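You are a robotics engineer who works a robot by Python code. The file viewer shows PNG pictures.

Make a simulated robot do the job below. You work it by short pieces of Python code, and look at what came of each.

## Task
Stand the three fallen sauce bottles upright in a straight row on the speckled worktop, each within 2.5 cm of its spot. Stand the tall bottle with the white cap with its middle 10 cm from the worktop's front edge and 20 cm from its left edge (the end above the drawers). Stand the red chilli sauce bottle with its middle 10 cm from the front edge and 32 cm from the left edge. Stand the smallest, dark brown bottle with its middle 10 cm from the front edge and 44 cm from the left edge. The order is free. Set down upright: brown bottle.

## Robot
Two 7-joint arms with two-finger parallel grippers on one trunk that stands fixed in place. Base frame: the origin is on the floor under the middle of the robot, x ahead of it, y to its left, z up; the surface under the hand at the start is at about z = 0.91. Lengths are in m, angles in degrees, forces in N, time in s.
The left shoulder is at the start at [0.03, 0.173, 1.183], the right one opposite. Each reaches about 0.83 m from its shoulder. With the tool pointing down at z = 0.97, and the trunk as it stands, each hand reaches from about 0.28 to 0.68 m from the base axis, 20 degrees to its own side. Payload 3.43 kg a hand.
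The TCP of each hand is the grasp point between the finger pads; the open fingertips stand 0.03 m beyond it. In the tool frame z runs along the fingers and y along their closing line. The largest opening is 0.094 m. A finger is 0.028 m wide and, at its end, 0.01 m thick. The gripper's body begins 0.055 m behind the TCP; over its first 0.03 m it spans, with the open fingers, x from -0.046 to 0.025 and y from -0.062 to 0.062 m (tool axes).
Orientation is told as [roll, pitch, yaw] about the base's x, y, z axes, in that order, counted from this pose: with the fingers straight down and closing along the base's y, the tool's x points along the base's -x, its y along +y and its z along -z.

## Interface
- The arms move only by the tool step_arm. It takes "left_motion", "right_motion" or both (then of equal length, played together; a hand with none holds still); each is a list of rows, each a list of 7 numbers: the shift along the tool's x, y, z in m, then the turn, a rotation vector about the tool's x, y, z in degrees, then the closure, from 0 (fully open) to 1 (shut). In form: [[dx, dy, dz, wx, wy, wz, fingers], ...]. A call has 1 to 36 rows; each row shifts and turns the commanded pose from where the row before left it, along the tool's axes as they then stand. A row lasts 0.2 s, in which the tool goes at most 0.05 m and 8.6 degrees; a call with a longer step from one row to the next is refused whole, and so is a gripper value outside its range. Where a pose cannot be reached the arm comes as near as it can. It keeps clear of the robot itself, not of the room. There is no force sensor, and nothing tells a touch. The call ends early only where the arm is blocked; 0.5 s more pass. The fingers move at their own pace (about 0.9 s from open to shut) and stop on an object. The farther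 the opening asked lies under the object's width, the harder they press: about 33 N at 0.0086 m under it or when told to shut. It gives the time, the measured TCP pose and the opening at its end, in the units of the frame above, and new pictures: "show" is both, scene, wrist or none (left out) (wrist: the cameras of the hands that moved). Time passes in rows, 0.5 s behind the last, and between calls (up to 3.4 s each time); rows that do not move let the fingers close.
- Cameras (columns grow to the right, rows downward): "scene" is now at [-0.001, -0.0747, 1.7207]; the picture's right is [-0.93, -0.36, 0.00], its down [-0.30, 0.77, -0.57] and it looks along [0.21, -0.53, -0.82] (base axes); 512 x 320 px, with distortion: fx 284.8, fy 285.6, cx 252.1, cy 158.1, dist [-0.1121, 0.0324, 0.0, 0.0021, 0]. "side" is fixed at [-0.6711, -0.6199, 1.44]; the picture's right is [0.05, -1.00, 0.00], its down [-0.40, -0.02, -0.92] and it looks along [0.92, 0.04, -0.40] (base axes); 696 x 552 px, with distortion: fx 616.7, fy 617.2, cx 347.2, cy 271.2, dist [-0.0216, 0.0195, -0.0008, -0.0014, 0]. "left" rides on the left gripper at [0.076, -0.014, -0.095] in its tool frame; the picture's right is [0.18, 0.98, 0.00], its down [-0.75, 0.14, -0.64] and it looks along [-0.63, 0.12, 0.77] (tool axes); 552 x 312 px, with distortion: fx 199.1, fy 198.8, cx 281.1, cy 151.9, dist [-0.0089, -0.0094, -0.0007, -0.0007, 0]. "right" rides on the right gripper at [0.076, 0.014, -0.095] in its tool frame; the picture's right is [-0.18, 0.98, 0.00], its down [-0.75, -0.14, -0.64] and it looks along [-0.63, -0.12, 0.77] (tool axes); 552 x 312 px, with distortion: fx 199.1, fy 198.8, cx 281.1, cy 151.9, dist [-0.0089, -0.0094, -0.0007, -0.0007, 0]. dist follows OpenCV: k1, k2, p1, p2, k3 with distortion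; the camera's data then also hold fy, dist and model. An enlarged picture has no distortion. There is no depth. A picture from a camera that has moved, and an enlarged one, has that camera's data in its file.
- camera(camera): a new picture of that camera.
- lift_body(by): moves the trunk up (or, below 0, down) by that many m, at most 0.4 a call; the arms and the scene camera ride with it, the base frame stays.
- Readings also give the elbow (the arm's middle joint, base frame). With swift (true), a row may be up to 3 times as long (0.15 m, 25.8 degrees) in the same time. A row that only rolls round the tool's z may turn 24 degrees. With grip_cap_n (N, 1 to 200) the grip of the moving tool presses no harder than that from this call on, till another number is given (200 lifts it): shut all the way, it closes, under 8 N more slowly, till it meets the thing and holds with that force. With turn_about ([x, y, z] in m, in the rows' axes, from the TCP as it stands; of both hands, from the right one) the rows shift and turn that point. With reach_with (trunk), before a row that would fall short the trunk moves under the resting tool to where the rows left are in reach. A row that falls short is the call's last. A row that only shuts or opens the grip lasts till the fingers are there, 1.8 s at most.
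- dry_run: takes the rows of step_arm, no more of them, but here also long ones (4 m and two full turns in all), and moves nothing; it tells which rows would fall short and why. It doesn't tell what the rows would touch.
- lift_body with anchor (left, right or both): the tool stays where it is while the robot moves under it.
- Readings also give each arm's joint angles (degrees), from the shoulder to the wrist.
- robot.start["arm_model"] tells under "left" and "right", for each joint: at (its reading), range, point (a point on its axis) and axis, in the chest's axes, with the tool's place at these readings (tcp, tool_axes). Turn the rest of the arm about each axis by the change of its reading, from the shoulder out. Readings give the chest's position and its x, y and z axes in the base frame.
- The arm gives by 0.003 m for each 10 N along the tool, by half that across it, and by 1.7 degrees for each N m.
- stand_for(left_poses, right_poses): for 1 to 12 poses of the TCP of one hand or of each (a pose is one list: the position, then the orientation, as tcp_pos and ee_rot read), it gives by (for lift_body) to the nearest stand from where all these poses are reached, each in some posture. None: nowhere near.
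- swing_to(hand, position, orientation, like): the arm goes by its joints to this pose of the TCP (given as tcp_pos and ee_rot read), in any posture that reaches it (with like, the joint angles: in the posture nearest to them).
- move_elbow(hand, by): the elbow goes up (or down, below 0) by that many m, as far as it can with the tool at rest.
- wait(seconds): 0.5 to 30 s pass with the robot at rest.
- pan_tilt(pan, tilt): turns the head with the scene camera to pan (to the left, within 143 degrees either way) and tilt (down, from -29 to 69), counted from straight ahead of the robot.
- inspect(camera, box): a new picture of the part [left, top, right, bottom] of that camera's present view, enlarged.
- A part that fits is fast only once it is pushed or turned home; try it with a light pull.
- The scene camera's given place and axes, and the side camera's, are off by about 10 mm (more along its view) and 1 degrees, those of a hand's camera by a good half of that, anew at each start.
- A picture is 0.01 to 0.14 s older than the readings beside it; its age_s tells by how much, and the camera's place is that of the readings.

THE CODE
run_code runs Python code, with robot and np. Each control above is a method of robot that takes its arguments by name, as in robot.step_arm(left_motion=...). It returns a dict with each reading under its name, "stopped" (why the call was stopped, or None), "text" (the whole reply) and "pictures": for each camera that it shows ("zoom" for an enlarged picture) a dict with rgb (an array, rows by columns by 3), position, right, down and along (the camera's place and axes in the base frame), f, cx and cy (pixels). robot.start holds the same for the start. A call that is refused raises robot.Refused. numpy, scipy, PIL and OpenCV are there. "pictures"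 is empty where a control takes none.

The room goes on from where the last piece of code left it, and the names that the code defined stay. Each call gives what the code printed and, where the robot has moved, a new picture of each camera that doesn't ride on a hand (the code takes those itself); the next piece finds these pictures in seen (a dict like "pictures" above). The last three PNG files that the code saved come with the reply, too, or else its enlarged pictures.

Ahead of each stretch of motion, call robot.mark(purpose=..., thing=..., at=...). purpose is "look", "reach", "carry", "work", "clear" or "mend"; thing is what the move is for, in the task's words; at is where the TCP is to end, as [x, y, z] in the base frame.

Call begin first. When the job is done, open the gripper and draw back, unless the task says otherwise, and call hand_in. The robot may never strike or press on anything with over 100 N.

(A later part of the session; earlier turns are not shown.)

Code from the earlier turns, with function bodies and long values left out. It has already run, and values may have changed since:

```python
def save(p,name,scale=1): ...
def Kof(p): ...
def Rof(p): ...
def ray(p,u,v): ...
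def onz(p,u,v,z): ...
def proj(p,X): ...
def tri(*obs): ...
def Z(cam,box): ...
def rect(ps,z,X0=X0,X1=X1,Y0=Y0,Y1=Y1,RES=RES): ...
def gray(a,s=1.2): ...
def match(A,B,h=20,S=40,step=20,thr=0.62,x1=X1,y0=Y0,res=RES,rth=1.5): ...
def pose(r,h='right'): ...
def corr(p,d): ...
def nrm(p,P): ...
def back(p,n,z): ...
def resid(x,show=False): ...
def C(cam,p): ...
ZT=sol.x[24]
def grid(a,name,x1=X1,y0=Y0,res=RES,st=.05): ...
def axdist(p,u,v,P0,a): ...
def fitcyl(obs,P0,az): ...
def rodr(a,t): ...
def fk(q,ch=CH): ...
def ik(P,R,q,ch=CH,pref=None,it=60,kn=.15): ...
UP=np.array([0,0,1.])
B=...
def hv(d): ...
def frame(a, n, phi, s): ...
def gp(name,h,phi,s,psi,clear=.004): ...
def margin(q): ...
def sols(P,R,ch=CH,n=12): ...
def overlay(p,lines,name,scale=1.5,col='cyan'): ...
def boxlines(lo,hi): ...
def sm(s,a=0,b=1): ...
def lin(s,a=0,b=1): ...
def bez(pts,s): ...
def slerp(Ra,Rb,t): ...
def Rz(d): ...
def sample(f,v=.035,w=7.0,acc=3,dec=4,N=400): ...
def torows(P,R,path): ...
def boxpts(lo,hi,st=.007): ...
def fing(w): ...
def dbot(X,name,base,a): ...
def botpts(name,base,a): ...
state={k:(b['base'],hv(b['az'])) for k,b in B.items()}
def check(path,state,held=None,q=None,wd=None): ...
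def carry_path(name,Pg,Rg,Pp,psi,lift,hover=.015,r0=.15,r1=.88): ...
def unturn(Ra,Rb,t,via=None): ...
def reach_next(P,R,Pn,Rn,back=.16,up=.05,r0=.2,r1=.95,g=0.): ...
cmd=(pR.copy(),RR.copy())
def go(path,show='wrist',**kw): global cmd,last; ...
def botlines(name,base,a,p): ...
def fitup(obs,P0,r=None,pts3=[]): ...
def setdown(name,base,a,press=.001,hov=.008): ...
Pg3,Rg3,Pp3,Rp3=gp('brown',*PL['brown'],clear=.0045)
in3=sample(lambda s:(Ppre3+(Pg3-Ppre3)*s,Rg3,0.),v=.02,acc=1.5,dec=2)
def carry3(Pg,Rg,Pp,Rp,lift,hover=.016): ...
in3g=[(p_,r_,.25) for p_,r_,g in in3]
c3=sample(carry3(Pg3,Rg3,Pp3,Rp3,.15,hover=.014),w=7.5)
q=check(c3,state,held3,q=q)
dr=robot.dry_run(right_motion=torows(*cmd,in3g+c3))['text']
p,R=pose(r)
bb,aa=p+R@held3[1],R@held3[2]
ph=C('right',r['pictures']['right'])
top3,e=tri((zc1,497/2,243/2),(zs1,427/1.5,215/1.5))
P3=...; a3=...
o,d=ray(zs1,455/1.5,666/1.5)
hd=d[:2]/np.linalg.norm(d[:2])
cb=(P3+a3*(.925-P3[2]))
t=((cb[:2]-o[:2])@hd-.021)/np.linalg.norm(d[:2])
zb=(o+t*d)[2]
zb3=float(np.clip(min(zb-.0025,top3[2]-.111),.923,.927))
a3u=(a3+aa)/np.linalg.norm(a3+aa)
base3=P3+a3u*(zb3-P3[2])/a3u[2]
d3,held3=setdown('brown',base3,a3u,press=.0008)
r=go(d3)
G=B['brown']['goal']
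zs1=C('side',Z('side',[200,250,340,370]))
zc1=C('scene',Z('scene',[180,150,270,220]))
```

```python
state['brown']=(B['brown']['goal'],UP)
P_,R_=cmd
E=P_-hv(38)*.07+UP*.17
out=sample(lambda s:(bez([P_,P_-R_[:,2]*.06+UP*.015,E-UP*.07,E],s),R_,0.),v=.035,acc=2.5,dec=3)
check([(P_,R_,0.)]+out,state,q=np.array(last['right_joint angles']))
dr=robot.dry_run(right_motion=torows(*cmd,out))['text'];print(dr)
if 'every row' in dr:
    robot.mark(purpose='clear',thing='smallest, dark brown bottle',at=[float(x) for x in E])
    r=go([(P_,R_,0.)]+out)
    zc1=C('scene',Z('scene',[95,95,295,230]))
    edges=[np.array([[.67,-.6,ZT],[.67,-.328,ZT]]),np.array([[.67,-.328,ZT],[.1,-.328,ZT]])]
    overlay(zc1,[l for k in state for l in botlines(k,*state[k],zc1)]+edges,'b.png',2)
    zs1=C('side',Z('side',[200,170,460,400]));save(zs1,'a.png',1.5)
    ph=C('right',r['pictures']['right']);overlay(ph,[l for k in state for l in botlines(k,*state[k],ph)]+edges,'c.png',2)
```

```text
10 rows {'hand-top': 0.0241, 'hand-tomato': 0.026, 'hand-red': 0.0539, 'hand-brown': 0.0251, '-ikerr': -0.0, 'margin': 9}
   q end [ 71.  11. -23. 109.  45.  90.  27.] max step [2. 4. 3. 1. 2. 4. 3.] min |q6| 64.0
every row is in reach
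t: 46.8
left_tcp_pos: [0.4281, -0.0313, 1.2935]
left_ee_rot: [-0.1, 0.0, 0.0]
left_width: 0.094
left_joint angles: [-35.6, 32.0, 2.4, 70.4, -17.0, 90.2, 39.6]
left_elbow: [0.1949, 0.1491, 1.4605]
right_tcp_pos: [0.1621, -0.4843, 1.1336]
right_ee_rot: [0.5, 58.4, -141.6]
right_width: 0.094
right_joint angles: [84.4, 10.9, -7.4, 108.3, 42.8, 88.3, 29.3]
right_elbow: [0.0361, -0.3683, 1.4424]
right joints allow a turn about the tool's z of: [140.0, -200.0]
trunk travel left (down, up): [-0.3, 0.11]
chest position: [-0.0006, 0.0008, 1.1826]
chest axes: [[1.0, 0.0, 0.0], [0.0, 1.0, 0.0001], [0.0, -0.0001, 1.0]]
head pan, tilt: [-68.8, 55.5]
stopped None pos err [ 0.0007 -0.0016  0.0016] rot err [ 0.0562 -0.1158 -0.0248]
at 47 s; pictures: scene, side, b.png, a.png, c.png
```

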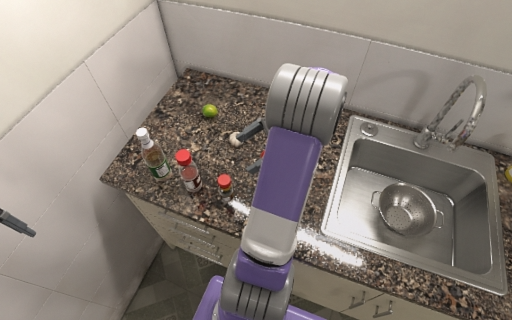

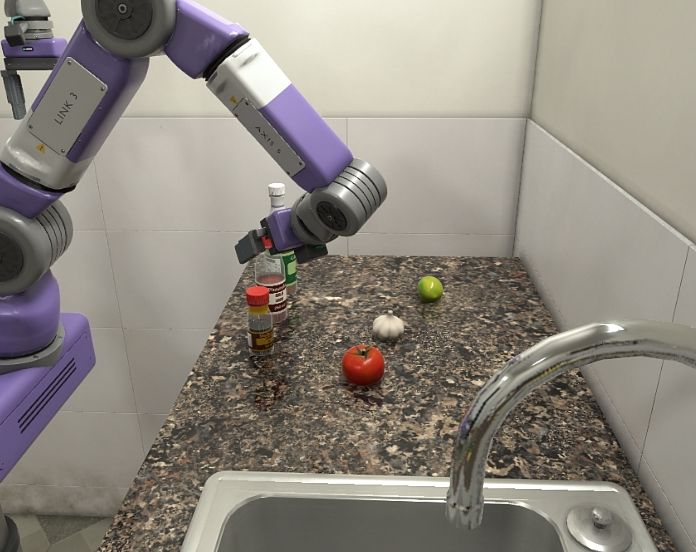

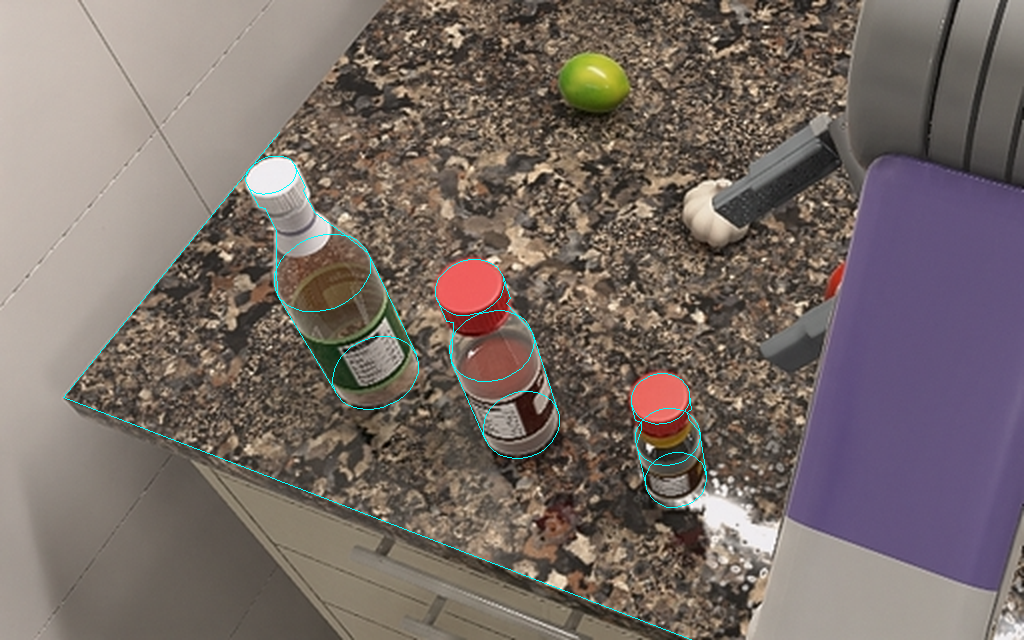

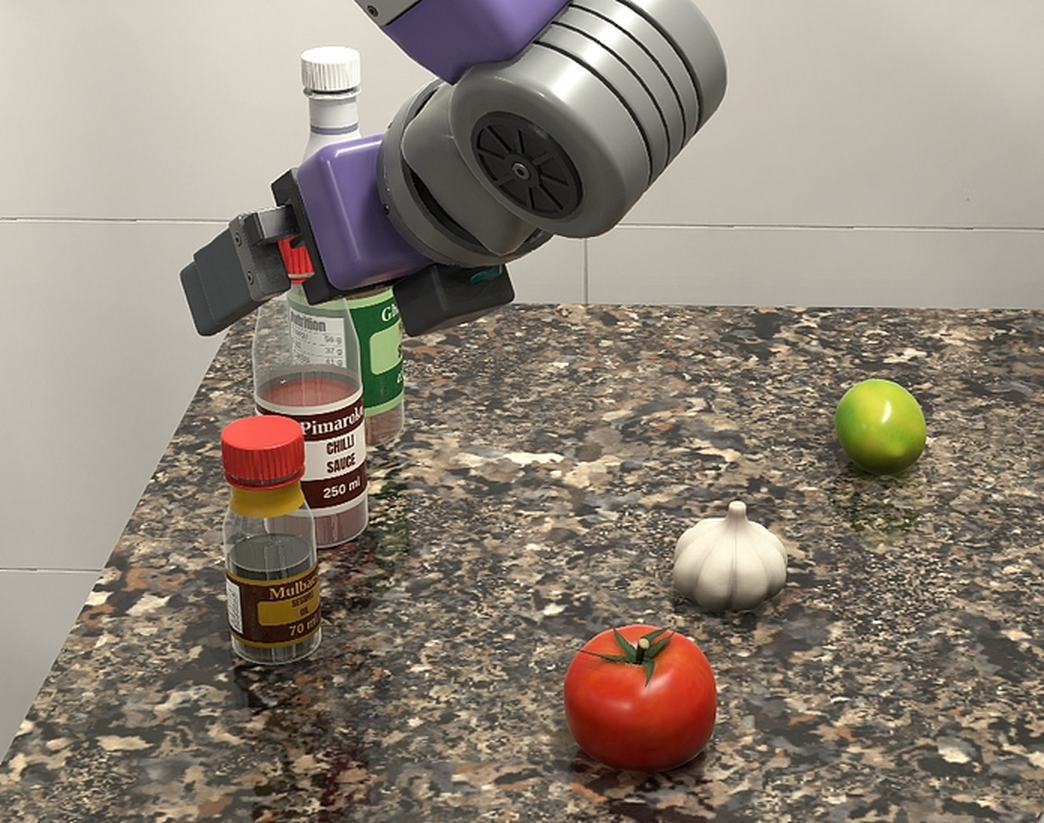

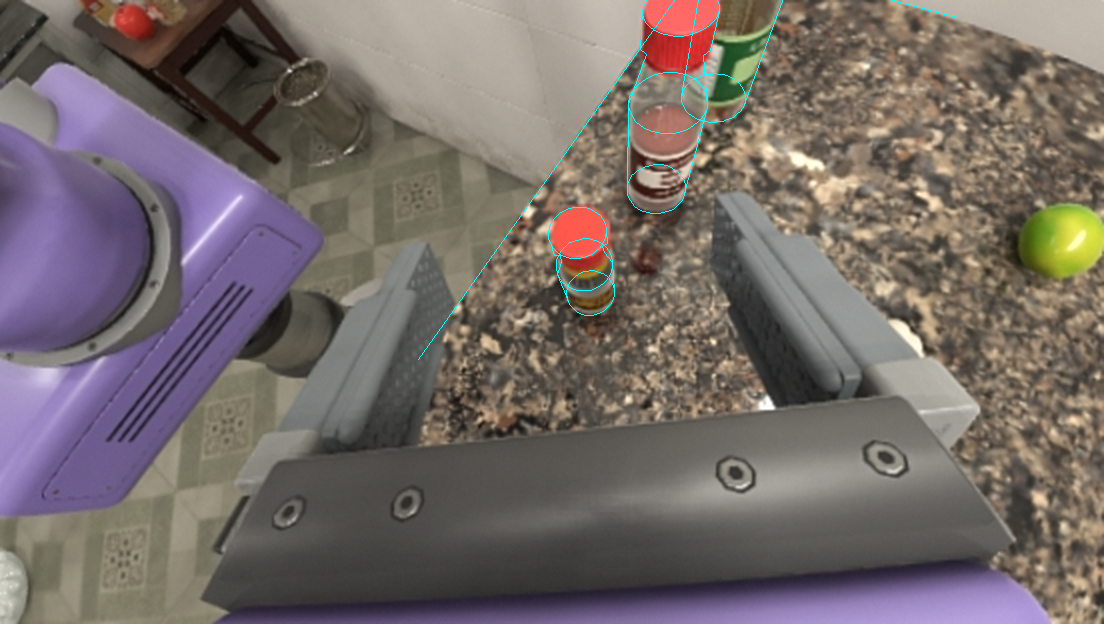

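```python
for n,obs in (('tall',[(zc1,274/2,175/2),(zs1,330/1.5,54/1.5)]),('red',[(zc1,470/2,286/2),(ph,681/2,9/2)]),('brown',[(zc1,661/2,397/2),(zs1,263/1.5,431/1.5),(ph,578/2,232/2)])):
    X,e=tri(*obs);print(n,'from front %.1f cm, from left %.1f cm, top %.1f cm'%((-.328-X[1])*100,(.670-X[0])*100,(X[2]-ZT)*100),e)
print('tomato',onz(zs1,640/1.5,698/1.5,ZT+.032),'garlic tip',onz(zs1,737/1.5,507/1.5,.9602),'lime',onz(zs1,880/1.5,427/1.5,.9336))
```

```text
tall from front 10.1 cm, from left 20.1 cm, top 22.2 cm [0.0002, 0.0002]
red from front 10.1 cm, from left 32.0 cm, top 16.9 cm [0.0, 0.0]
brown from front 10.1 cm, from left 44.0 cm, top 11.2 cm [0.0007, 0.0009, 0.0002]
tomato [ 0.1399 -0.6028  0.942 ] garlic tip [ 0.2839 -0.6454  0.9602] lime [ 0.4351 -0.7258  0.9336]
at 47 s; pictures: none, as the robot has not moved
```

Request:
hand_in()

```text
Handed in.
```

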